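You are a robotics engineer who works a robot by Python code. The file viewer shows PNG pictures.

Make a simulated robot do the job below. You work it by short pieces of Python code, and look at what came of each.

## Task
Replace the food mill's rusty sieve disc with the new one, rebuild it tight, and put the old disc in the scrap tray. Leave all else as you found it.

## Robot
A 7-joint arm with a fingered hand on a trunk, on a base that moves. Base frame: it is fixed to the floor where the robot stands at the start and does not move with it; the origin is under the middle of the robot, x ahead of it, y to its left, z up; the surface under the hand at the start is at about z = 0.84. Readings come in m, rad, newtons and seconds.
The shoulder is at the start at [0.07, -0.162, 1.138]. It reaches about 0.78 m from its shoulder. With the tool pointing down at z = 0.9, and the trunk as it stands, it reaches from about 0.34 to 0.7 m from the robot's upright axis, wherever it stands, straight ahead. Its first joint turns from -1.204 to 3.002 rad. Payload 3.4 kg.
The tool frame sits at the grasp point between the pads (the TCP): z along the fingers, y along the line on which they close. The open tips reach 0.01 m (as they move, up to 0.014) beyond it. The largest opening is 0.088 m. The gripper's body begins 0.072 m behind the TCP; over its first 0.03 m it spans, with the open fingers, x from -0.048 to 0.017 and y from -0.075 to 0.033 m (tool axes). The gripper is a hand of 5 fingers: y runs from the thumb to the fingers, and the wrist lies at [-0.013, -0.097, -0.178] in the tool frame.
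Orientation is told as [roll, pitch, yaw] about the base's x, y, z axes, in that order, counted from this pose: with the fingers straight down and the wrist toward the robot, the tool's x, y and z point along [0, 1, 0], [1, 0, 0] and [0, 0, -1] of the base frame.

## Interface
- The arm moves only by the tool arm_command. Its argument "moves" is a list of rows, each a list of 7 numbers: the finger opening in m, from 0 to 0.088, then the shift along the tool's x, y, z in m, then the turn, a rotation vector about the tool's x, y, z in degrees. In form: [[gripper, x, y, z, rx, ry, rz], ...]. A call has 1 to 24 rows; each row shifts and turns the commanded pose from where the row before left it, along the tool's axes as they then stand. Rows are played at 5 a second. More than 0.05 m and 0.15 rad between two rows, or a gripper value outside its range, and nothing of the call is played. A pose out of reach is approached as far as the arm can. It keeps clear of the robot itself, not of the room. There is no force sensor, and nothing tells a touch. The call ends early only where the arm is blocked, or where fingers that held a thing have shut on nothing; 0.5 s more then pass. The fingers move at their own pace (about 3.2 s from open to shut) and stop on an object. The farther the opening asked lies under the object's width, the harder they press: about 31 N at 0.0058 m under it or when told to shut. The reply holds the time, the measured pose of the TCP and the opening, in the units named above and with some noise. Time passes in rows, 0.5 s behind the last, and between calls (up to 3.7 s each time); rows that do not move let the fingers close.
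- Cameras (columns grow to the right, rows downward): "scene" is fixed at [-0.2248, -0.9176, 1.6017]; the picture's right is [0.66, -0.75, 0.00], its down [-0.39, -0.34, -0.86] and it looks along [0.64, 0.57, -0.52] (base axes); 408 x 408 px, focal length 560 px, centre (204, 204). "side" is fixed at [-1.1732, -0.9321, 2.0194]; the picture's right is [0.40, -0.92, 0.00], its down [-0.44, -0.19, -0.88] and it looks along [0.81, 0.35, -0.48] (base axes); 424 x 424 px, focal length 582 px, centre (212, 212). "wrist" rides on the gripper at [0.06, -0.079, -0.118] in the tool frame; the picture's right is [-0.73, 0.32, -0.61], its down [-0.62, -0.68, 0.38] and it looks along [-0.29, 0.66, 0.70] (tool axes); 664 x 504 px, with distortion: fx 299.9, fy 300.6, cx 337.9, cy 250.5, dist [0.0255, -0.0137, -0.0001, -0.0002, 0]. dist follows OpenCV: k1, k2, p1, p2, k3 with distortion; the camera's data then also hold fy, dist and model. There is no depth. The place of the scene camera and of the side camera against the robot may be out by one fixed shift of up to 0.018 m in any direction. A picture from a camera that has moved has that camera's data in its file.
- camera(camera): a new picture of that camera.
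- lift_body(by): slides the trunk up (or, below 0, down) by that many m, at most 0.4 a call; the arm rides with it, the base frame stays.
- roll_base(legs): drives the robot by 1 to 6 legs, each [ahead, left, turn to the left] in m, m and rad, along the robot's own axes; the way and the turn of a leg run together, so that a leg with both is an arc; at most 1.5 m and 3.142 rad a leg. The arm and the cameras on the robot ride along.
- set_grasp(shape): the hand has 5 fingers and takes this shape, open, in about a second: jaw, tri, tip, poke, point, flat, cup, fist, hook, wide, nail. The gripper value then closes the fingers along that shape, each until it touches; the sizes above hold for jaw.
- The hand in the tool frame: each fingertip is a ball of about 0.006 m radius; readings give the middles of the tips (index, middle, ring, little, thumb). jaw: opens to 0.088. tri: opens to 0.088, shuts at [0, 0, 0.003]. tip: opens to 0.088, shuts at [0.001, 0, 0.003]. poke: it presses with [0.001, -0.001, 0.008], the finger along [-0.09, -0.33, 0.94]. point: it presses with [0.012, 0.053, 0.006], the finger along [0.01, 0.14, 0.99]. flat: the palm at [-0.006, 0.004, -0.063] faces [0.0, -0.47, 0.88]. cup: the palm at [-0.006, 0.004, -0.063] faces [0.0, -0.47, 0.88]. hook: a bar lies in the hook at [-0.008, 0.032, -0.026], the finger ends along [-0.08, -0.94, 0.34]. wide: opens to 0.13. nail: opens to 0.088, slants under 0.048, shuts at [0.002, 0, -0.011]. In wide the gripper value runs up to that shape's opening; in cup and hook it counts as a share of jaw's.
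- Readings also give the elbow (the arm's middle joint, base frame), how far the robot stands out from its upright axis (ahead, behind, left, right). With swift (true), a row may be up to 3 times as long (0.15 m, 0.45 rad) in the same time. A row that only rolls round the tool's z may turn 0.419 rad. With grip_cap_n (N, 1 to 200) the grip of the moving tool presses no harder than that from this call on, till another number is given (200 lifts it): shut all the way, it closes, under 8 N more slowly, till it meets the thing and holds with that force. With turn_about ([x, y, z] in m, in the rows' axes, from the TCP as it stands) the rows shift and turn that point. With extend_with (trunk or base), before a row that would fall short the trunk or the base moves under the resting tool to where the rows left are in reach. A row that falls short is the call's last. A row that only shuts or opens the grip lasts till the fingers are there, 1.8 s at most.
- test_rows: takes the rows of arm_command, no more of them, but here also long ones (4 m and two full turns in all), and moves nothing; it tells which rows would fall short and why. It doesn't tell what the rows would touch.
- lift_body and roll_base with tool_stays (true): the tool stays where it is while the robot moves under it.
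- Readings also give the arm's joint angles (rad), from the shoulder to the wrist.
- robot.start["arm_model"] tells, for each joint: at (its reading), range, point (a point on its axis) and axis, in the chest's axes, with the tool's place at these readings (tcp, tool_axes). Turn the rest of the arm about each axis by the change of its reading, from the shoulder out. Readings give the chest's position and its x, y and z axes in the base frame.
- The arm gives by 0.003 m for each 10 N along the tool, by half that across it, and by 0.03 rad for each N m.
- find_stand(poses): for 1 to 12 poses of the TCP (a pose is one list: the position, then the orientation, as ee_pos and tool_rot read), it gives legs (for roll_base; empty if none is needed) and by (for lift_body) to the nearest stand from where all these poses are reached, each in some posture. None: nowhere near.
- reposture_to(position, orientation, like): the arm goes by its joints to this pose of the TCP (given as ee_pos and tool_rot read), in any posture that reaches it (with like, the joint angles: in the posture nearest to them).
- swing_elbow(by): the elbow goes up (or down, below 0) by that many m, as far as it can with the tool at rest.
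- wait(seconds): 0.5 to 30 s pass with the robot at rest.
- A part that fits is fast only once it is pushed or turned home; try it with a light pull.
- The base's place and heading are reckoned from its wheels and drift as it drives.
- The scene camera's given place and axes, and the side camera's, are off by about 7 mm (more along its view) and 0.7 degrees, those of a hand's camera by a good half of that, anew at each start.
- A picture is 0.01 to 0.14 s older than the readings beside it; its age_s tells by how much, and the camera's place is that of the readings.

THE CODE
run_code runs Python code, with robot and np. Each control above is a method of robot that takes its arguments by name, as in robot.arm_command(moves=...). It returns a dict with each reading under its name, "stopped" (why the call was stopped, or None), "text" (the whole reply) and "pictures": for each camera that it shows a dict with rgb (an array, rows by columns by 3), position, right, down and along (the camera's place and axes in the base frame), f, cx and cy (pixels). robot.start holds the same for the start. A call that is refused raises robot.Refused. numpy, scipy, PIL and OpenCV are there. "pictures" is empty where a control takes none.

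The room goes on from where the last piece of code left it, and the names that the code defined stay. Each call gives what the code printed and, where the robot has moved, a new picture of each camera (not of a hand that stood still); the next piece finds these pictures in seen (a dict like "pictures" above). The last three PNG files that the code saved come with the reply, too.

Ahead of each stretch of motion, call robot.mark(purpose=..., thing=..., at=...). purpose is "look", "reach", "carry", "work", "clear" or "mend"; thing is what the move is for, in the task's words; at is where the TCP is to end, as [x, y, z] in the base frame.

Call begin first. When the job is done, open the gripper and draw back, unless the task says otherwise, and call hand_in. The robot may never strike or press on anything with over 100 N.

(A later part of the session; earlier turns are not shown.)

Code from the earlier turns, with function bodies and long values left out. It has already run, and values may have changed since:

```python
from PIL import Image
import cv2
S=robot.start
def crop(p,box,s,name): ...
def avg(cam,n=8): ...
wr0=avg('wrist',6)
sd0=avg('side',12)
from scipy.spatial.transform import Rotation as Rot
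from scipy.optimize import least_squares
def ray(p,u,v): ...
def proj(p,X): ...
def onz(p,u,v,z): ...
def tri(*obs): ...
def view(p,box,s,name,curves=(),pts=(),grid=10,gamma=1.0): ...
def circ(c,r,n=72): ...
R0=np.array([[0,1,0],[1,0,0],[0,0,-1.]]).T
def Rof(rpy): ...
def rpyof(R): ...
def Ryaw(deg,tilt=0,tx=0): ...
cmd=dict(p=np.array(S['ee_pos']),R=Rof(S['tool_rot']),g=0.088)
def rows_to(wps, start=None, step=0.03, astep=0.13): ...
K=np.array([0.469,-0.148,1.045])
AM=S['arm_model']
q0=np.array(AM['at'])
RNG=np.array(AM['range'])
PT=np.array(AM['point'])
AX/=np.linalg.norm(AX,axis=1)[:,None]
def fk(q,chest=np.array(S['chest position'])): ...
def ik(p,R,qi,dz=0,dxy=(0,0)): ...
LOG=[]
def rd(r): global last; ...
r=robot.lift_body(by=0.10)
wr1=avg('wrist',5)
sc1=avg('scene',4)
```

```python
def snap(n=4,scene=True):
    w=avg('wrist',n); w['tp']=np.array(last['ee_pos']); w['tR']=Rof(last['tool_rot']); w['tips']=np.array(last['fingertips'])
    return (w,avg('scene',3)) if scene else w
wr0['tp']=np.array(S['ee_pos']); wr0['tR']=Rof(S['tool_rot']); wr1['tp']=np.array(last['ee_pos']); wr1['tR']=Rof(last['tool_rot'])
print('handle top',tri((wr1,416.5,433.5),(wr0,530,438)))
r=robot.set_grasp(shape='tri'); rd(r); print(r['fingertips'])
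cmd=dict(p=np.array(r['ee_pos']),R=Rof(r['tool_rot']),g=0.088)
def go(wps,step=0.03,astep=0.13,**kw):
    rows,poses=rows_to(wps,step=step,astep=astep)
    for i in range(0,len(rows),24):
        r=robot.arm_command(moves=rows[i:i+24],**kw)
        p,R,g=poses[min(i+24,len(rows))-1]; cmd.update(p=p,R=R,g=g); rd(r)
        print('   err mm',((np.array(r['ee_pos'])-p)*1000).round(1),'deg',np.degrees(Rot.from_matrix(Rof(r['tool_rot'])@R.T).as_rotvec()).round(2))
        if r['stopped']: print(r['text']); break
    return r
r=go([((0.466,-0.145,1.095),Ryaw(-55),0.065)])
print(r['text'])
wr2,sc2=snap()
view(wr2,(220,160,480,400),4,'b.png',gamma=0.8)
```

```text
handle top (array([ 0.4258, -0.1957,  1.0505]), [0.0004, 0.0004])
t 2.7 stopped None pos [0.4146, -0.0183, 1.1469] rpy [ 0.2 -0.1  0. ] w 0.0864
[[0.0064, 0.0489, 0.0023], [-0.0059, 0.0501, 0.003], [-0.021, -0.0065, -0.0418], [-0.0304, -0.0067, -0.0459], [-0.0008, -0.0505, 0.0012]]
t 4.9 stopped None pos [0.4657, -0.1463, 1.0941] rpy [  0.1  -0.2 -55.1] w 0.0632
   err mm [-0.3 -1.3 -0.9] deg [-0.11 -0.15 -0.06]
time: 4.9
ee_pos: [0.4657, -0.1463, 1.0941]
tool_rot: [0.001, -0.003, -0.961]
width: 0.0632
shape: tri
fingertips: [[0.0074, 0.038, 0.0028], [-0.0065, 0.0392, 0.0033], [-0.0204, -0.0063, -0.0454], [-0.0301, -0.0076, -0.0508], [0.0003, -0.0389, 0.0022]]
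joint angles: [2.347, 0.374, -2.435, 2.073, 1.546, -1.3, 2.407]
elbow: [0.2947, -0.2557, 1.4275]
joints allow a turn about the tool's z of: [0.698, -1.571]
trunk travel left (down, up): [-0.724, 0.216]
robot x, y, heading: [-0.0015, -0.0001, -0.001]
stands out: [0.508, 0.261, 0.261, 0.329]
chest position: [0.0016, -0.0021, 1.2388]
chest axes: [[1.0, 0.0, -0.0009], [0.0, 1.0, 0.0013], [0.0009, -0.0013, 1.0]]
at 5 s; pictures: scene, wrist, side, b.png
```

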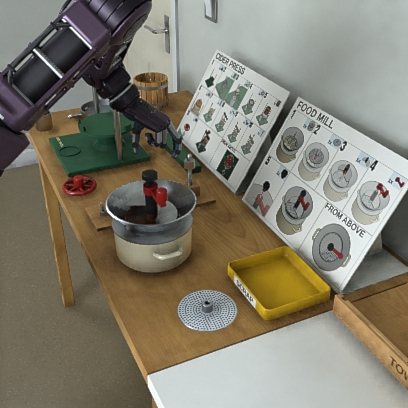

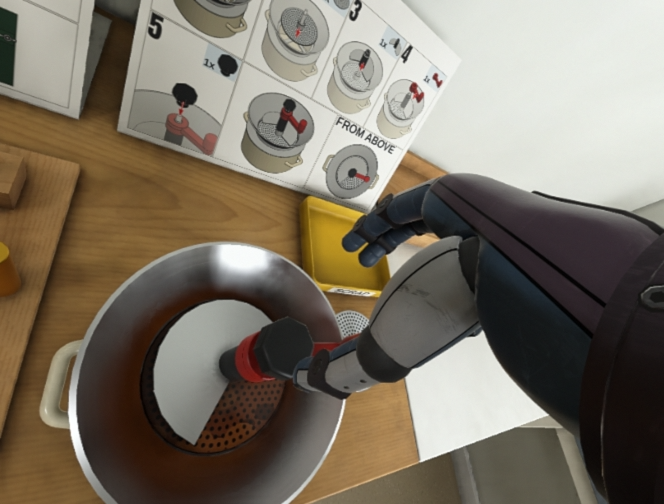

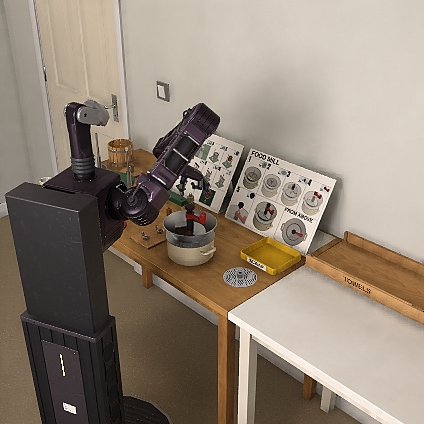

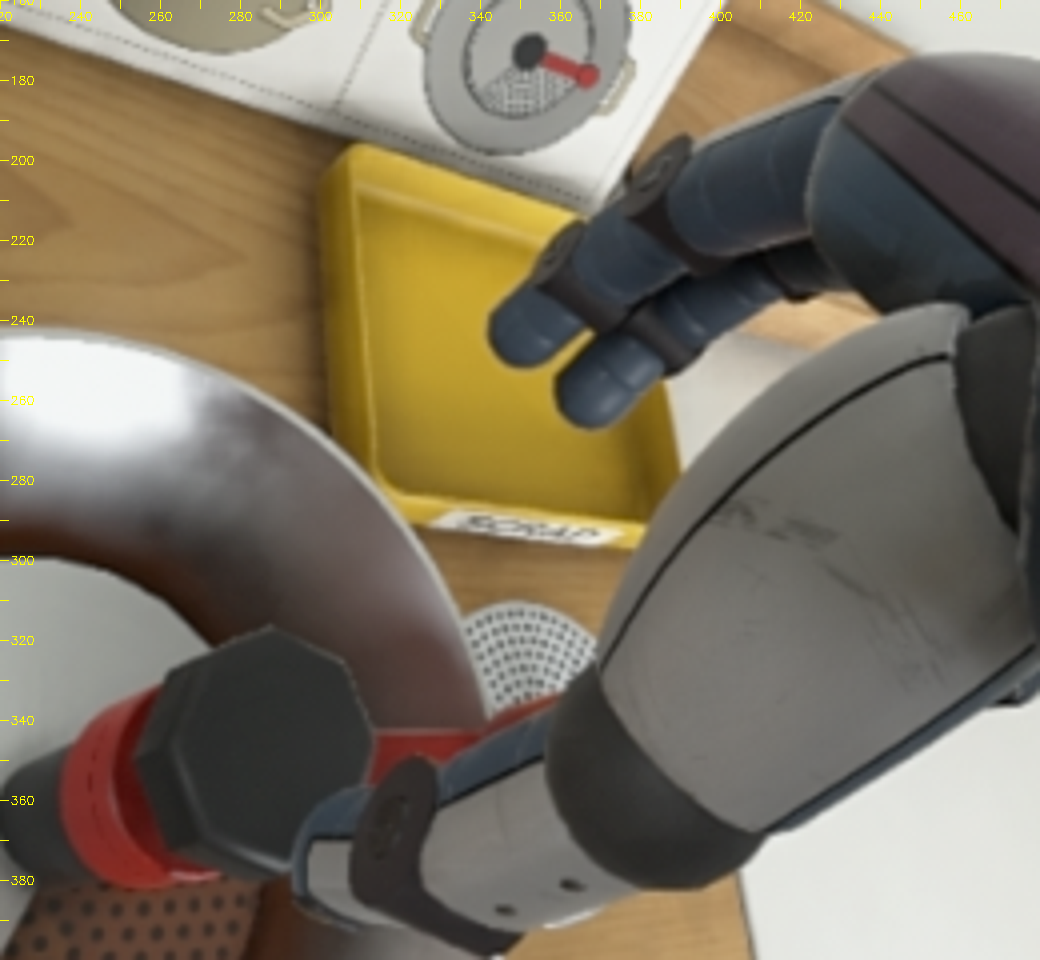

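```python
view(wr2,(120,0,460,180),4,'a.png',grid=0)
view(wr2,(210,300,330,400),9,'b.png',gamma=0.6)
print(tri((wr2,288.5,347.5),(wr0,481.5,354)))
for w in (wr0,wr1,wr2):
    Rc=np.array([w['right'],w['down'],w['along']]).T
    print(w['tR'].T@(w['position']-w['tp']),(w['tR'].T@Rc).T.ravel())
print(proj(wr2,wr2['tp']+wr2['tips']@wr2['tR'].T))
print(proj(sc2,wr2['tp']+wr2['tips']@wr2['tR'].T))
view(sc2,(110,110,200,200),10,'c.png',gamma=0.6,pts=wr2['tp']+wr2['tips']@wr2['tR'].T)
```

```text
(array([ 0.4554, -0.1403,  1.0512]), [0.0017, 0.0017])
[ 0.0606 -0.0802 -0.1191] [-0.7255  0.3212 -0.6088 -0.6223 -0.6837  0.3811 -0.2938  0.6554  0.6959]
[ 0.0606 -0.0796 -0.119 ] [-0.7264  0.3231 -0.6066 -0.623  -0.6825  0.3824 -0.2904  0.6557  0.697 ]
[ 0.0589 -0.0781 -0.1202] [-0.7265  0.3241 -0.606  -0.6233 -0.6821  0.3825 -0.2894  0.6556  0.6975]
[[338.7717 250.3261]
 [355.5329 263.6071]
 [425.4427 322.0697]
 [451.6736 335.4713]
 [293.4338 383.902 ]]
[[163.1939 157.8487]
 [162.5918 161.1408]
 [137.5113 141.0149]
 [135.6146 140.5294]
 [125.5281 157.3449]]
at 5 s; pictures: a.png, b.png, c.png
```

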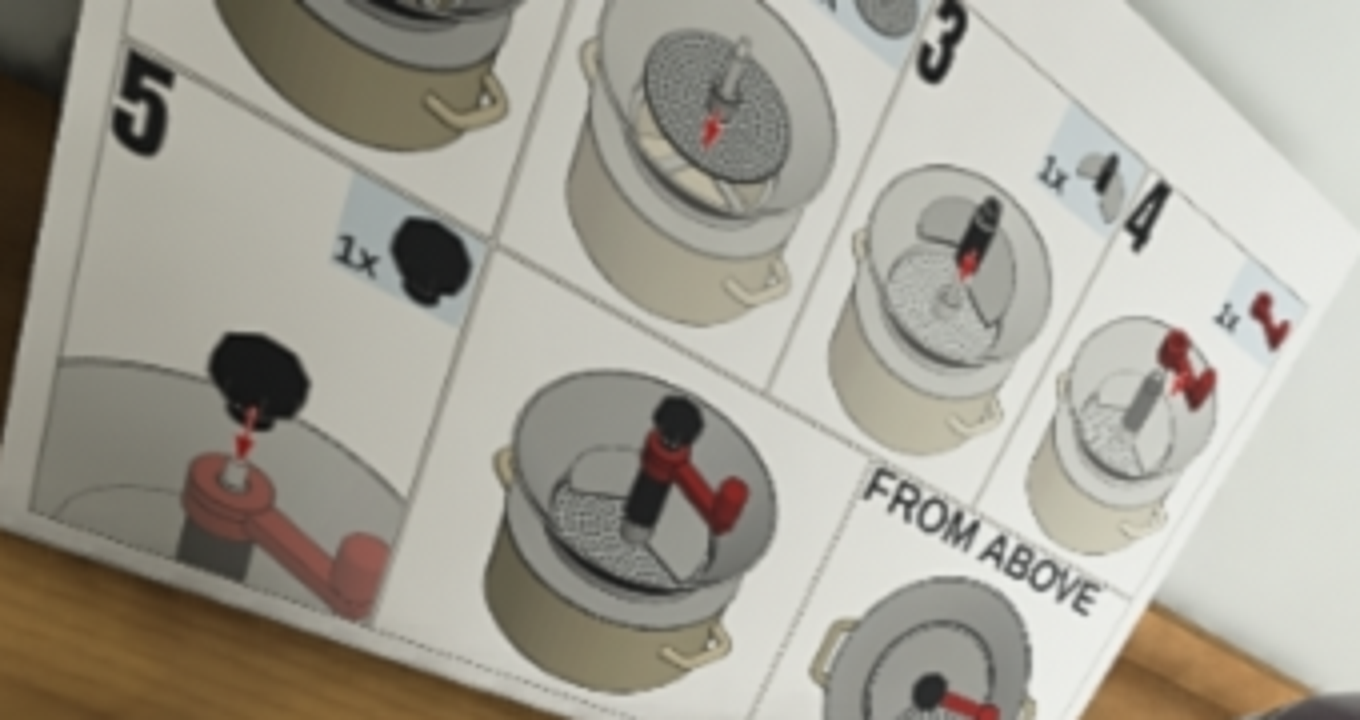

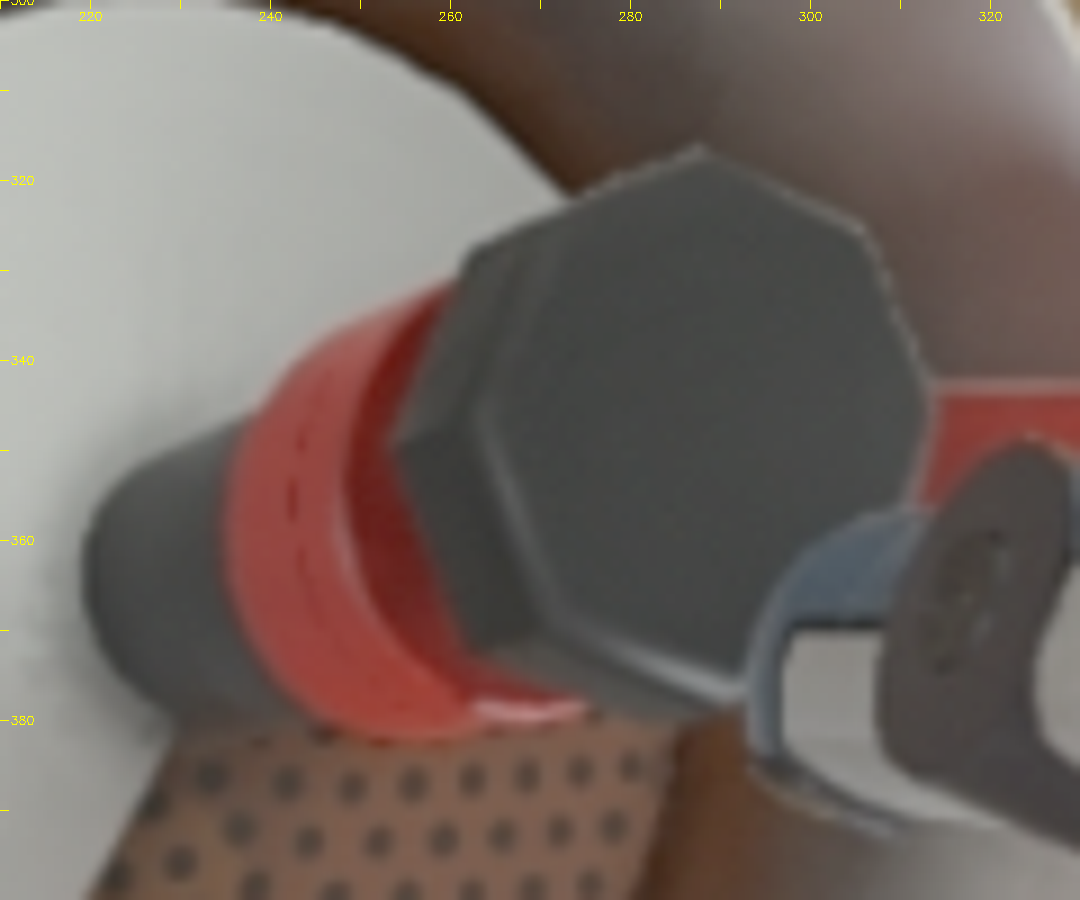

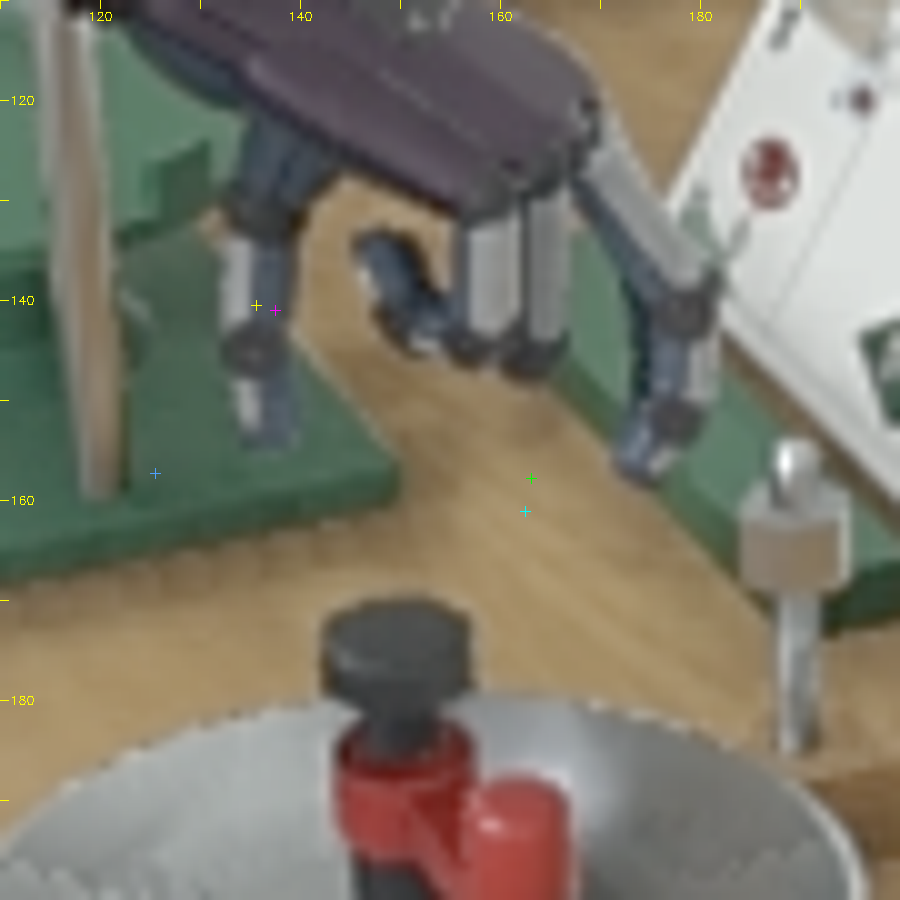

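```python
for i in range(5):
    r=robot.camera(camera='wrist'); p=r['pictures']['wrist']; print(r.keys() if i==0 else '',p['position'],p['along'],p['right'])
sift=cv2.SIFT_create(4000,contrastThreshold=0.01)
def handmask():
    m=np.full((504,664),255,np.uint8)
    cv2.fillPoly(m,[np.array([(280,425),(275,360),(330,320),(300,290),(325,215),(430,165),(520,175),(664,215),(664,504),(570,504),(560,430),(490,350),(410,385),(340,420)])],0); return m
HM=handmask()
def feats(w):
    if 'kp' not in w:
        g=cv2.cvtColor(w['rgb'],cv2.COLOR_RGB2GRAY)
        kp,d=sift.detectAndCompute(g,HM); w['kp']=np.array([k.pt for k in kp])+0.25; w['de']=d
    return w['kp'],w['de']
def match(a,b,tol=0.012):
    ka,da=feats(a); kb,db=feats(b); out=[]; used=set()
    for m,n in cv2.BFMatcher().knnMatch(da,db,k=2):
        if m.distance<0.78*n.distance:
            key=tuple(np.round(ka[m.queryIdx]))
            if key in used: continue
            X,e=tri((a,*ka[m.queryIdx]),(b,*kb[m.trainIdx]))
            if e[0]<tol/2 and 0.8<X[2]<1.2 and (X-a['position'])@a['along']>0.08 and np.linalg.norm(X-a['position'])<1: out.append((ka[m.queryIdx],kb[m.trainIdx],X)); used.add(key)
    return out
for a,b in ((wr0,wr1),(wr0,wr2),(wr1,wr2)):
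    M=match(a,b); print(len(M), np.percentile([m[2][2] for m in M],[10,25,50,75]) if M else '')
view(wr2,(285,215,405,400),6,'a.png',gamma=0.7)
```

```text
dict_keys(['stopped', 'text', 'taken', 'pictures']) [ 0.4689 -0.0483  1.2141] [ 0.14   -0.7045 -0.6958] [-0.4115 -0.6806  0.6062]
 [ 0.4689 -0.0483  1.2141] [ 0.14   -0.7045 -0.6958] [-0.4115 -0.6806  0.6062]
 [ 0.4689 -0.0483  1.2141] [ 0.14   -0.7045 -0.6958] [-0.4115 -0.6806  0.6062]
 [ 0.4689 -0.0483  1.2141] [ 0.14   -0.7045 -0.6958] [-0.4115 -0.6806  0.6062]
 [ 0.4689 -0.0483  1.2141] [ 0.14   -0.7045 -0.6958] [-0.4115 -0.6806  0.6062]
315 [0.837  0.8465 0.8883 0.9912]
3 [0.9011 0.9029 0.906  1.0143]
13 [0.9089 0.917  0.9274 0.9392]
at 5 s; pictures: a.png
```

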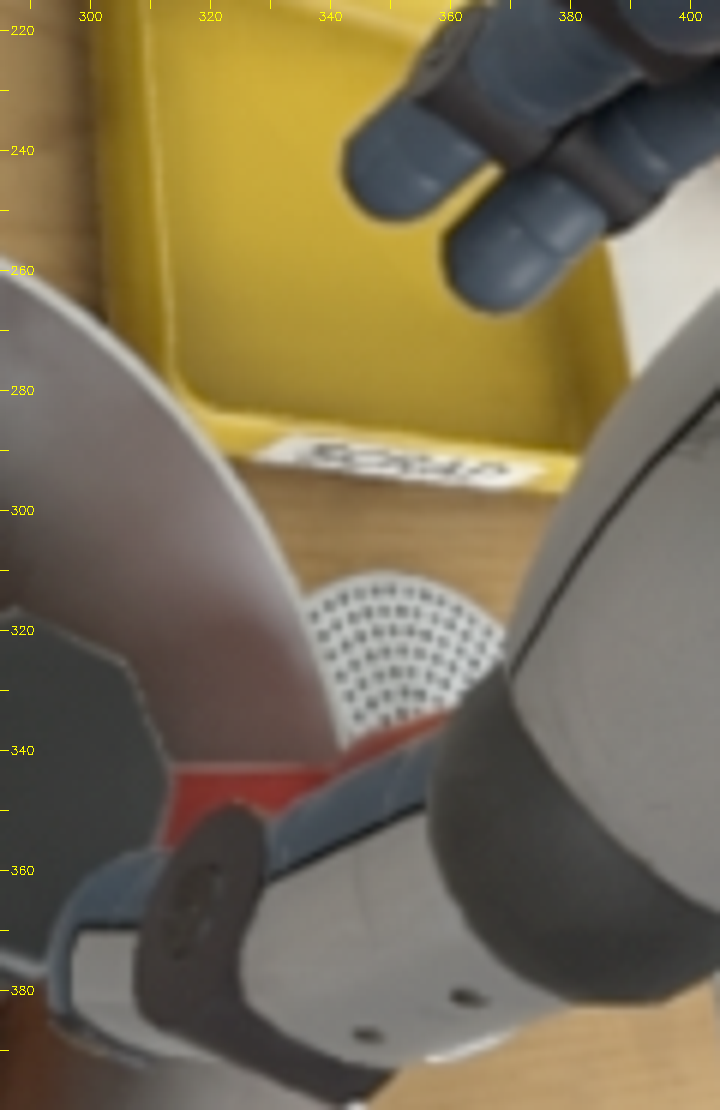

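```python
CAL=dict(wrist=np.zeros(6),scene=np.zeros(6),side=np.zeros(6))
def kind(p): return 'wrist' if 'dist' in p else ('scene' if p['cx']==204 else 'side')
def C(p,c=None):
    if c is None: c=CAL[kind(p)]
    Rc=np.array([p['right'],p['down'],p['along']]).T; U,_,Vt=np.linalg.svd(Rc); Rc=U@Vt
    q=dict(p); q['position']=np.array(p['position'])+Rc@c[:3]; R2=Rc@Rot.from_rotvec(c[3:]).as_matrix()
    q['right'],q['down'],q['along']=R2.T; return q
CAL['wrist'][:3]=[-0.006,0.0038,0]; CAL['scene'][:3]=[-0.022,0.010,0]
def rect(p,O,ex,ey,w,h,res):
    gx,gy=np.meshgrid(np.arange(w),np.arange(h)); X=np.array(O)+gx.reshape(-1,1)*res*np.array(ex)+gy.reshape(-1,1)*res*np.array(ey)
    q=C(p); uv=proj(q,X); Z=(X-q['position'])@q['along']; r=np.linalg.norm(X-q['position'],axis=1); uv[Z/r<0.5]=-100
    m=(uv-0.5).reshape(h,w,2).astype(np.float32)
    im=cv2.remap(p['rgb'],m,None,cv2.INTER_CUBIC)
    mk=cv2.remap(HM if kind(p)=='wrist' else np.full(p['rgb'].shape[:2],255,np.uint8),m,None,cv2.INTER_NEAREST)
    return im,mk
TP=([0.95,0.45,0.84],[0,-1,0],[-1,0,0],700,520,0.0015)
ims=[rect(p,*TP) for p in (wr0,wr1,wr2,sc2)]
Image.fromarray(np.vstack([np.hstack([ims[0][0],ims[1][0]]),np.hstack([ims[2][0],ims[3][0]])])).save('a.png')
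```

```text
at 5 s; pictures: a.png
```

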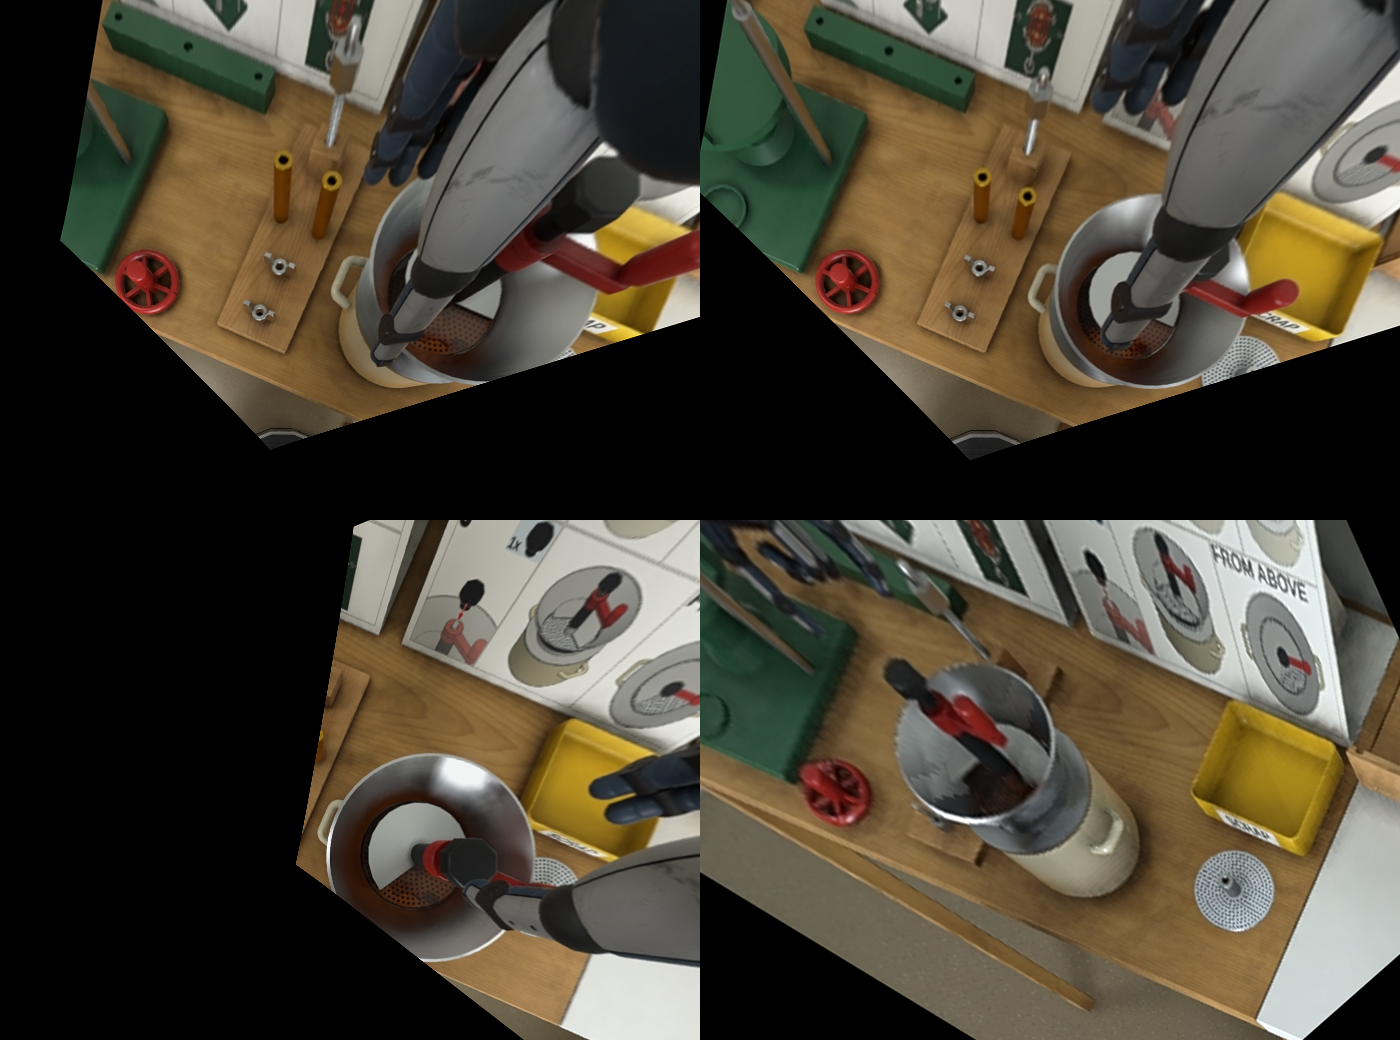

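```python
A_=tri((C(wr2),117.5,130),(C(sc2),242,199.5))[0]; B_=tri((C(wr2),368,212),(C(wr1),465,411),(C(sc2),339,293))[0]; D_=tri((C(wr1),489,155),(C(wr0),545,117),(C(sc2),298.5,97))[0]
print(A_,B_,D_)
ex=B_-A_; ex[2]=0; ex/=np.linalg.norm(ex); ey=A_-D_; ey-=ex*(ey@ex); ey/=np.linalg.norm(ey); print(ex,ey)
SP=(D_-ex*0.52-ey*0.03,ex,ey,680,260,0.0015)
def pmatch(a,b,PL,hw=12,sr=10,thr=0.85,blur=1.0,N=150):
    (ia,ma),(ib,mb)=rect(a,*PL),rect(b,*PL)
    def prep(i):
        g=cv2.cvtColor(i,cv2.COLOR_RGB2GRAY).astype(np.float32); return cv2.GaussianBlur(g,(0,0),blur)-cv2.GaussianBlur(g,(0,0),6)
    ga,gb=prep(ia),prep(ib); k=np.ones((2*hw+5,2*hw+5),np.uint8)
    m=cv2.erode(ma&mb,k); e=hw+sr+1; m[:e]=0;m[-e:]=0;m[:,:e]=0;m[:,-e:]=0
    P=cv2.goodFeaturesToTrack(ga,N,0.002,12,mask=m,blockSize=11); out=[]
    if P is None: return out
    O,e1,e2,_,_,res=PL
    for x,y in P[:,0].astype(int):
        c=cv2.matchTemplate(gb[y-hw-sr:y+hw+sr+1,x-hw-sr:x+hw+sr+1],ga[y-hw:y+hw+1,x-hw:x+hw+1],cv2.TM_CCOEFF_NORMED)
        j,i=np.unravel_index(c.argmax(),c.shape)
        if c.max()<thr or min(i,j)==0 or max(i,j)==2*sr: continue
        g=np.array([c[j,i+1]-c[j,i-1],c[j+1,i]-c[j-1,i]])/2; h=(c[j+1,i+1]+c[j-1,i-1]-c[j+1,i-1]-c[j-1,i+1])/4
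        H=np.array([[c[j,i+1]+c[j,i-1]-2*c[j,i],h],[h,c[j+1,i]+c[j-1,i]-2*c[j,i]]]); ev=np.linalg.eigvalsh(-H)
        if ev[0]<0.2*ev[1]: continue
        d=-np.linalg.solve(H,g)+[i-sr,j-sr]
        Xa=np.array(O)+res*(x*np.array(e1)+y*np.array(e2)); Xb=Xa+res*(d[0]*np.array(e1)+d[1]*np.array(e2))
        out.append((proj(C(a),Xa)[0],proj(C(b),Xb)[0]))
    return out
import itertools
V=dict(wr0=wr0,wr1=wr1,wr2=wr2,sc=sc1,sd=sd0); PM={}
for a,b in itertools.combinations(V,2):
    m=pmatch(V[a],V[b],SP,blur=1.3)+pmatch(V[a],V[b],TP,thr=0.9,blur=1.3); PM[a,b]=m; print(a,b,len(m))
Image.fromarray(np.vstack([rect(p,*SP)[0] for p in V.values()])).save('a.png')
```

```text
[ 0.7598 -0.1498  0.8517] [ 0.5973 -0.5288  0.8555] [ 0.9005 -0.2073  1.1072]
[-0.3942 -0.919   0.    ] [-0.4698  0.2015 -0.8595]
wr0 wr1 113
wr0 wr2 0
wr0 sc 70
wr0 sd 0
wr1 wr2 2
wr1 sc 96
wr1 sd 6
wr2 sc 75
wr2 sd 1
sc sd 43
at 5 s; pictures: a.png
```

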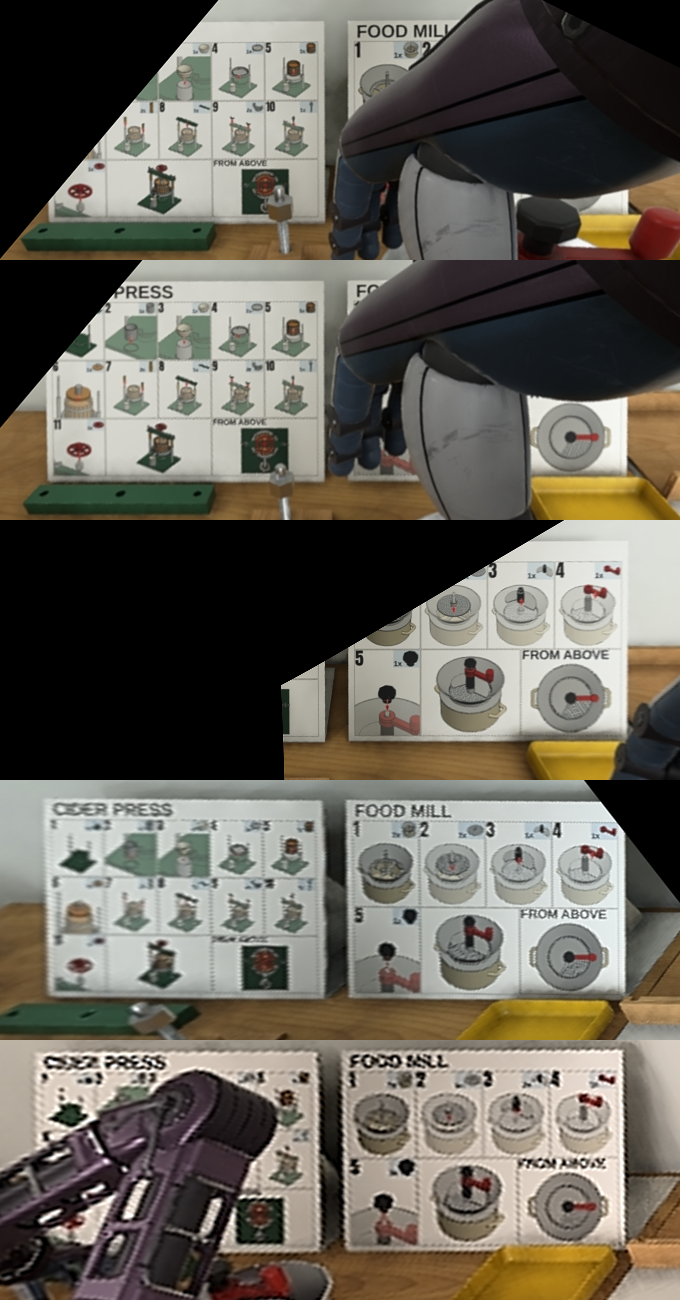

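```python
from scipy.ndimage import map_coordinates,gaussian_filter
def rays(p,uv):
    uv=np.atleast_2d(uv).astype(float); fx=p['f']; fy=p.get('fy',fx)
    if 'dist' in p: xy=cv2.undistortPoints(uv[:,None],np.array([[fx,0,p['cx']],[0,fy,p['cy']],[0,0,1]]),np.array(p['dist']))[:,0]
    else: xy=(uv-[p['cx'],p['cy']])/fx
    return xy[:,:1]*p['right']+xy[:,1:]*p['down']+p['along']
def edges(p,c,r,sr=4,minq=10,angs=None,mask=True):
    t=np.radians(np.arange(0,360,3) if angs is None else np.array(angs)); U=np.stack([np.cos(t),np.sin(t),0*t],1); q=C(p)
    a=proj(q,np.array(c)+r*U); b=proj(q,np.array(c)+r*np.stack([np.cos(t+.01),np.sin(t+.01),0*t],1)); tg=(b-a); tg/=np.linalg.norm(tg,axis=1)[:,None]; n=np.stack([tg[:,1],-tg[:,0]],1)
    im=gaussian_filter(p['rgb'].astype(float),(0.6,0.6,0)); s=np.arange(-sr,sr+.01,0.25); out=[]
    for ai,ni in zip(a,n):
        if not(6<ai[0]<im.shape[1]-6 and 6<ai[1]<im.shape[0]-6): continue
        if mask and kind(p)=='wrist' and not HM[int(ai[1]),int(ai[0])]: continue
        P=ai+s[:,None]*ni-0.5; v=np.stack([map_coordinates(im[...,k],[P[:,1],P[:,0]],order=1) for k in range(3)],1)
        g=np.linalg.norm(gaussian_filter(np.gradient(v,0.25,axis=0),(2,0)),axis=1); i=g.argmax()
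        if g[i]>minq and 1<i<len(s)-2: out.append(ai+s[i]*ni)
    return np.array(out)
# initial rim guess from hand-picked points
rimpts={'wr2':[(220,241.5),(68,400),(340,335),(100,308),(300,490)],'wr1':[(323,290),(253,390),(330,491),(401,400)],'sc':[(105.5,206),(197,200),(150,226),(165,179.5)]}
def circres(p,uv,c,r):
    d=rays(p,uv); X=p['position']+d*((c[2]-p['position'][2])/d[:,2])[:,None]; u=X-c; u/=np.linalg.norm(u,axis=1)[:,None]
    a=proj(p,c+r*u); tg=proj(p,c+r*u+1e-4*np.stack([-u[:,1],u[:,0],0*u[:,0]],1))-a; tg/=np.linalg.norm(tg,axis=1)[:,None]
    e=np.array(uv)-a; return e[:,0]*tg[:,1]-e[:,1]*tg[:,0]
s=least_squares(lambda x:np.concatenate([circres(C(V[k]),np.array(v),x[:3],x[3]) for k,v in rimpts.items()]),[0.46,-0.14,0.98,0.095]); RIM=s.x; print(RIM,s.fun.round(1))
PMS={};PMT={}
def addpairs(names=None):
    for a,b in itertools.combinations(V,2):
        if names is None or a in names or b in names:
            PMS[a,b]=np.array(pmatch(V[a],V[b],SP,blur=1.3,sr=14,N=80)); PMT[a,b]=np.array(pmatch(V[a],V[b],TP,thr=0.9,blur=1.3,N=60))
addpairs()
RE={k:edges(V[k],RIM[:3],RIM[3]) for k in ('wr0','wr1','wr2')}
def tipw(w,i): return w['tp']+w['tR']@w['tips'][i]
TIPS=[('wr2',tipw(wr2,0),(351,242.7),0.5),('wr2',tipw(wr2,1),(368,257.7),0.5),('wr2',tipw(wr2,4),(306,375),0.2),('sc',tipw(wr2,4),(136.7,152.2),1),('sc',tipw(wr2,1),(174,156),1)]
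n0=np.cross(ex,ey); PLN=np.r_[0,0,0,0.84]
def BA():
    global RIM,PLN
    def f(x,rep=False):
        cal=dict(wrist=x[:6],scene=x[6:12],side=x[12:18]); Q={k:C(v,cal[kind(v)]) for k,v in V.items()}; out={}
        n=n0+x[22]*ex+x[23]*ey; d0=n@A_+x[24]
        for (a,b),m in PMS.items():
            if len(m)==0: continue
            d=rays(Q[a],m[:,0]); X=Q[a]['position']+d*((d0-n@Q[a]['position'])/(d@n))[:,None]; out['S',a,b]=(proj(Q[b],X)-m[:,1]).ravel()
        for (a,b),m in PMT.items():
            if len(m)==0: continue
            d=rays(Q[a],m[:,0]); X=Q[a]['position']+d*((x[25]-Q[a]['position'][2])/d[:,2])[:,None]; u=proj(Q[b],X); tg=proj(Q[b],X+d*1e-3)-u; tg/=np.linalg.norm(tg,axis=1)[:,None]; e=u-m[:,1]
            out['T',a,b]=e[:,0]*tg[:,1]-e[:,1]*tg[:,0]
        for k,e in RE.items():
            if len(e): out['R',k]=circres(Q[k],e,x[18:21],x[21])
        out['tips']=np.concatenate([(proj(Q[k],X)[0]-uv)*w for k,X,uv,w in TIPS])
        out['prior']=np.r_[x[:3]/0.005,x[3:6]/0.008,x[6:9]/0.015,x[9:12]/0.013,x[12:15]/0.015,x[15:18]/0.013,(x[25]-0.84)*100]*0.4
        if rep: return out
        return np.concatenate(list(out.values()))
    x0=np.r_[CAL['wrist'],CAL['scene'],CAL['side'],RIM,PLN]
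    s=least_squares(f,x0,loss='soft_l1',f_scale=0.5,x_scale=0.001); s=least_squares(f,s.x,loss='cauchy',f_scale=0.7,x_scale=0.001); x=s.x
    CAL.update(wrist=x[:6],scene=x[6:12],side=x[12:18]); RIM=x[18:22]; PLN=x[22:]
    sd=np.sqrt(np.diag(np.linalg.inv(s.jac.T@s.jac+1e-6*np.eye(len(x)))))*0.5
    print(CAL,'\nrim',RIM,PLN,'\nsd',sd[:6],sd[18:22]); o=f(x,True)
    print({k:round(float(np.median(abs(v))),2) for k,v in o.items() if len(v)>8}); print(o['tips'].round(1))
BA()
view(C(wr2),(40,220,400,504),3,'a.png',curves=[circ(RIM[:3],RIM[3])],pts=[(*RIM[:2],1.052)])
view(C(sc1),(95,160,205,280),8,'b.png',curves=[circ(RIM[:3],RIM[3])],pts=[(*RIM[:2],1.052)])
view(C(wr0),(240,240,560,504),3,'c.png',curves=[circ(RIM[:3],RIM[3])],pts=[(*RIM[:2],1.052)])
```

```text
[ 0.4538 -0.1379  0.9778  0.0977] [-0.2  0.6  1.2 -0.1  0.3  0.2 -1.2 -0.8 -0.2  1.1 -0.9  1.4 -1.5]
{'wrist': array([-0.0066,  0.002 , -0.0025,  0.0021, -0.0052, -0.0049]), 'scene': array([-0.0155,  0.0003, -0.0211, -0.0102, -0.0053, -0.0037]), 'side': array([-0.0166,  0.0043, -0.0198, -0.0053,  0.0061,  0.002 ])} 
rim [ 0.4551 -0.1361  0.9799  0.098 ] [-0.002  -0.0136  0.0079  0.84  ] 
sd [0.0005 0.0008 0.0011 0.0029 0.0022 0.0033] [0.0005 0.0007 0.001  0.0003]
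{('S', 'wr0', 'wr1'): 0.22, ('S', 'wr0', 'sc'): 0.11, ('S', 'wr0', 'sd'): 0.12, ('S', 'wr1', 'sc'): 0.07, ('S', 'wr1', 'sd'): 0.05, ('S', 'wr2', 'sc'): 0.12, ('S', 'wr2', 'sd'): 0.06, ('S', 'sc', 'sd'): 0.04, ('T', 'wr0', 'wr1'): 0.21, ('R', 'wr0'): 0.45, ('R', 'wr1'): 1.48, ('R', 'wr2'): 0.19, 'tips': 0.33, 'prior': 0.19}
[ 0.2  2.5 -0.2  1.6  0.9  0.4  0.8 -0.1 -0.  -0.1]
at 5 s; pictures: a.png, b.png, c.png
```

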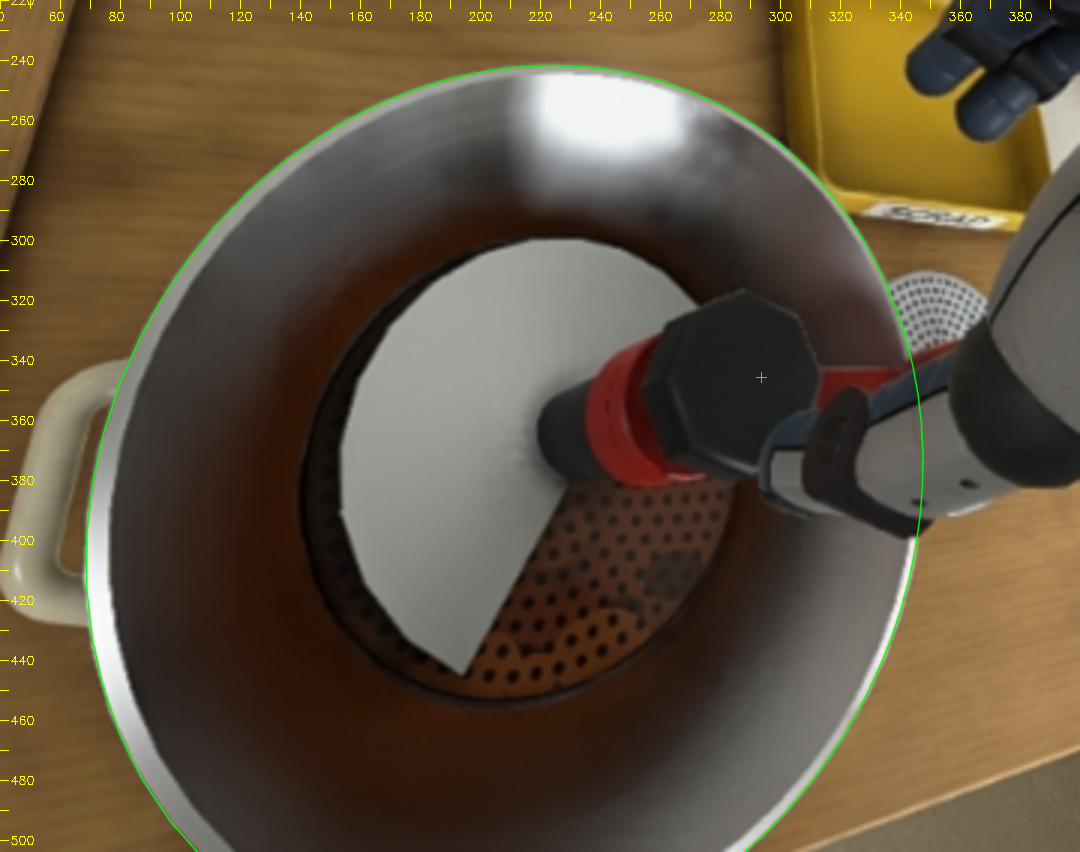

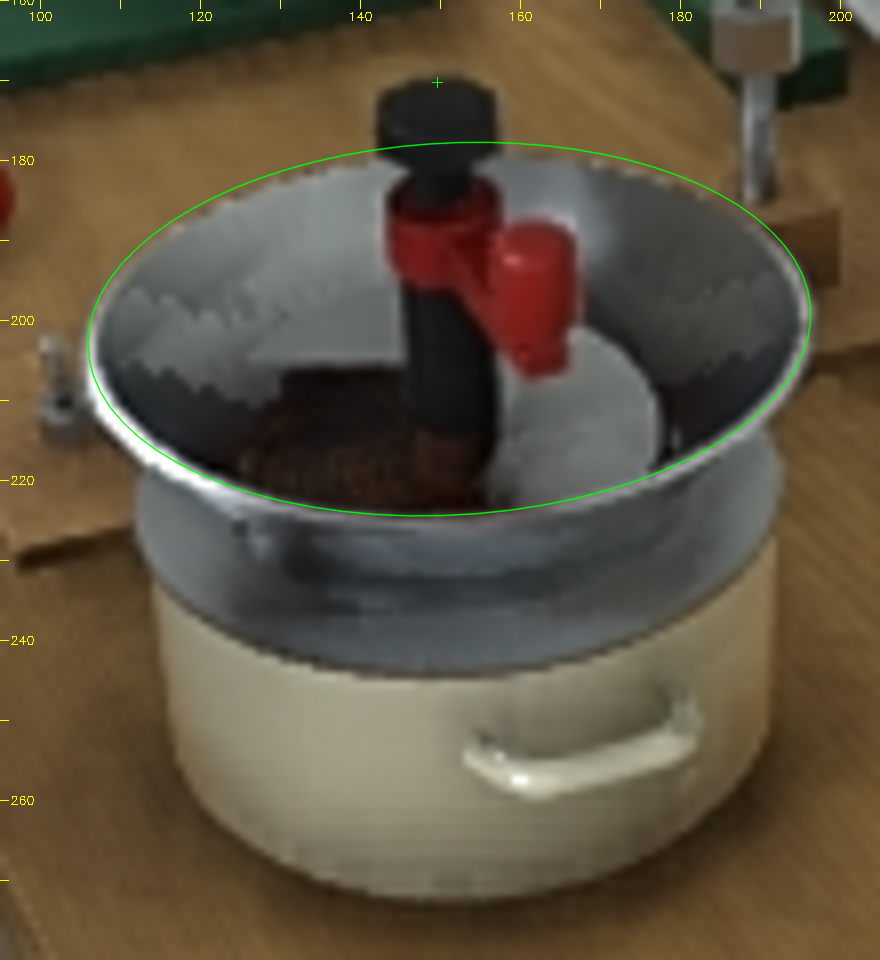

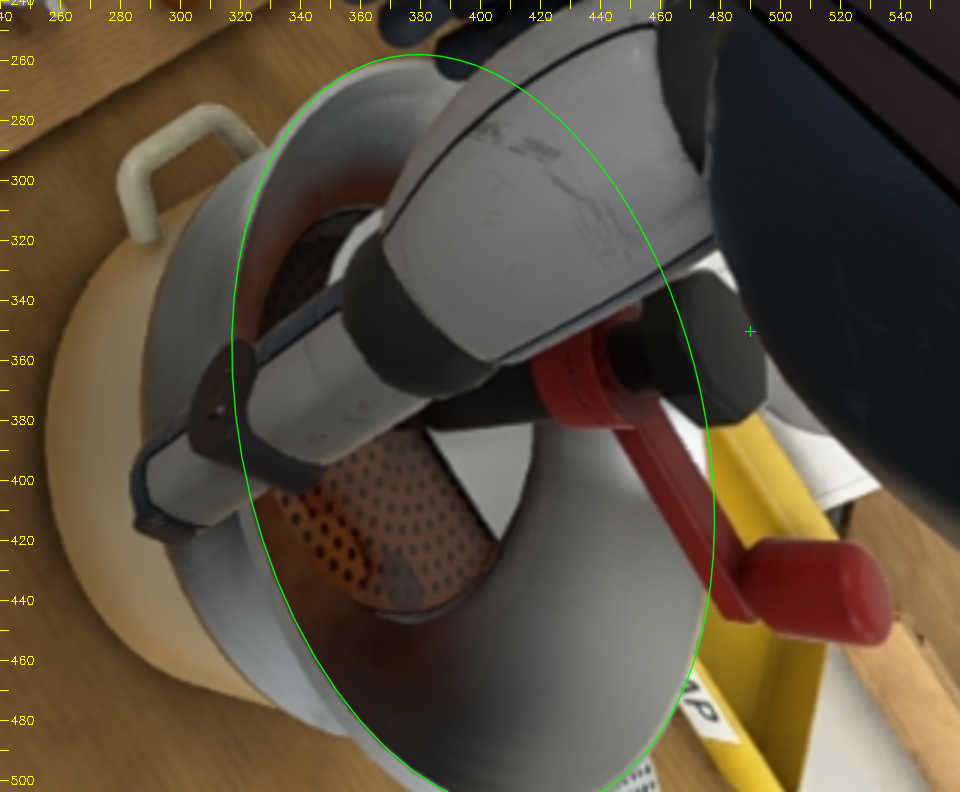

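```python
KV=[('wr2',1,[(288,316),(306,325),(314,343.5),(291,378.5),(270.5,370),(262,346),(270,323)]),('wr2',0,[(262,328),(253,349),(262.5,372.5)]),
    ('wr0',1,[(466,350),(474,371.5),(487,381),(496,374),(476,329.5)]),('wr0',0,[(455,352),(462,372),(474,382),(454,340)])]
def octv(c,z,R,ph): t=ph+np.arange(9)*np.pi/4; return np.stack([c[0]+R*np.cos(t),c[1]+R*np.sin(t),0*t+z],1)
def kres(x,Q=None):
    o=[]
    for k,top,pts in KV:
        P=proj(Q[k] if Q else C(V[k]),octv(x[:2],x[2] if top else x[3],x[4],x[5]))
        for uv in pts: d=P-uv; o+=list(d[np.linalg.norm(d,axis=1).argmin()])
    return np.array(o)
best=min((least_squares(kres,[0.455,-0.137,1.045,1.035,0.016,ph],x_scale=[.001]*5+[.05]) for ph in (0,0.2,0.4,0.6)),key=lambda s:s.cost); KN=best.x; print(KN,np.degrees(KN[5]),best.fun.round(1))
print(tri((C(sc1),149.6,173.6),(C(wr0),481.5,354),(C(wr2),288.5,346.5)))
def woodonly(p,e,c):
    out=[]; cc=proj(C(p),c)[0]
    for uv in e:
        n=(uv-cc)/np.linalg.norm(uv-cc); a=p['rgb'][int(uv[1]+2*n[1]),int(uv[0]+2*n[0])].astype(float); b=p['rgb'][int(uv[1]-1.5*n[1]),int(uv[0]-1.5*n[0])].astype(float)
        if a[0]>1.35*a[2] and b[0]<1.25*b[2]: out.append(uv)
    return np.array(out)
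RE={k:woodonly(V[k],edges(V[k],RIM[:3]-[0,0,.002],RIM[3]),RIM[:3]) for k in ('wr0','wr1','wr2','sc')}; print({k:len(v) for k,v in RE.items()})
BA()
best=least_squares(kres,KN,x_scale=[.001]*5+[.05]); KN=best.x; print(KN,np.degrees(KN[5]),best.fun.round(1))
print(tri((C(sc1),149.6,173.6),(C(wr0),481.5,354),(C(wr2),288.5,346.5)))
print('handle',tri((C(sc1),162,190.5),(C(wr0),530,438),(C(wr1),416.5,433.5)))
cs=[octv(KN,KN[2],KN[4],KN[5]),octv(KN,KN[3],KN[4],KN[5]),circ((*KN[:2],1.019),0.015),circ((*KN[:2],1.002),0.015),circ((*KN[:2],0.95),0.012),circ(RIM[:3],RIM[3])]
view(C(sc1),(125,160,185,230),14,'a.png',gamma=0.7,curves=cs)
view(C(wr0),(370,310,550,470),6,'b.png',gamma=0.7,curves=cs)
view(C(wr2),(210,300,330,400),9,'c.png',gamma=0.6,curves=cs)
```

```text
[ 0.4556 -0.1387  1.0433  1.0331  0.0181  0.4059] 23.256936000649397 [ 0.2 -0.2  0.1 -0.7  0.7  1.   0.7 -0.7  0.7  0.  -0.1  0.8 -0.2  1.2  0.4 -0.3  1.5  0.6  0.8 -0.6  0.5  0.3  0.7 -0.6 -0.3 -0.1 -1.4  0.5 -0.5 -0.8 -1.4
  0.4 -0.7  0.3 -0.9  0.   0.7 -4.4]
(array([ 0.4546, -0.1368,  1.0447]), [0.0007, 0.0005, 0.001])
{'wr0': 7, 'wr1': 19, 'wr2': 57, 'sc': 54}
{'wrist': array([-0.0058,  0.0039, -0.0023,  0.0062, -0.0082, -0.008 ]), 'scene': array([-0.0094,  0.0014, -0.0183, -0.0093, -0.0102, -0.0053]), 'side': array([-0.0076,  0.0041, -0.0183, -0.0054,  0.0017,  0.0008])} 
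rim [ 0.4537 -0.1378  0.976   0.0995] [-0.0055 -0.0131  0.0071  0.84  ] 
sd [0.0005 0.0007 0.001  0.0027 0.0022 0.0032] [0.0004 0.0006 0.0008 0.0003]
{('S', 'wr0', 'wr1'): 0.27, ('S', 'wr0', 'sc'): 0.12, ('S', 'wr0', 'sd'): 0.11, ('S', 'wr1', 'sc'): 0.08, ('S', 'wr1', 'sd'): 0.06, ('S', 'wr2', 'sc'): 0.1, ('S', 'wr2', 'sd'): 0.05, ('S', 'sc', 'sd'): 0.04, ('T', 'wr0', 'wr1'): 0.21, ('R', 'wr1'): 0.18, ('R', 'wr2'): 0.13, ('R', 'sc'): 0.33, 'tips': 0.37, 'prior': 0.25}
[ 0.   1.5 -0.4  0.7  0.6 -0.2  0.6 -0.4 -0.2 -0.3]
[ 0.4545 -0.1382  1.0438  1.0336  0.0179  0.4084] 23.40005409959026 [-0.  -0.1 -0.2 -0.6  0.3  1.   0.3 -0.8  0.4 -0.2 -0.3  0.6 -0.4  1.2  0.2 -0.2  1.3  0.5  0.5 -0.8  0.8  0.5  1.  -0.4 -0.1  0.2 -1.2  0.8 -0.2 -0.5 -1.3
  0.7 -0.6  0.5 -0.8  0.3  0.9 -4.1]
(array([ 0.4541, -0.1371,  1.0445]), [0.0001, 0.0003, 0.0003])
handle (array([ 0.4263, -0.2014,  1.0399]), [0.0009, 0.0016, 0.0021])
at 5 s; pictures: a.png, b.png, c.png
```

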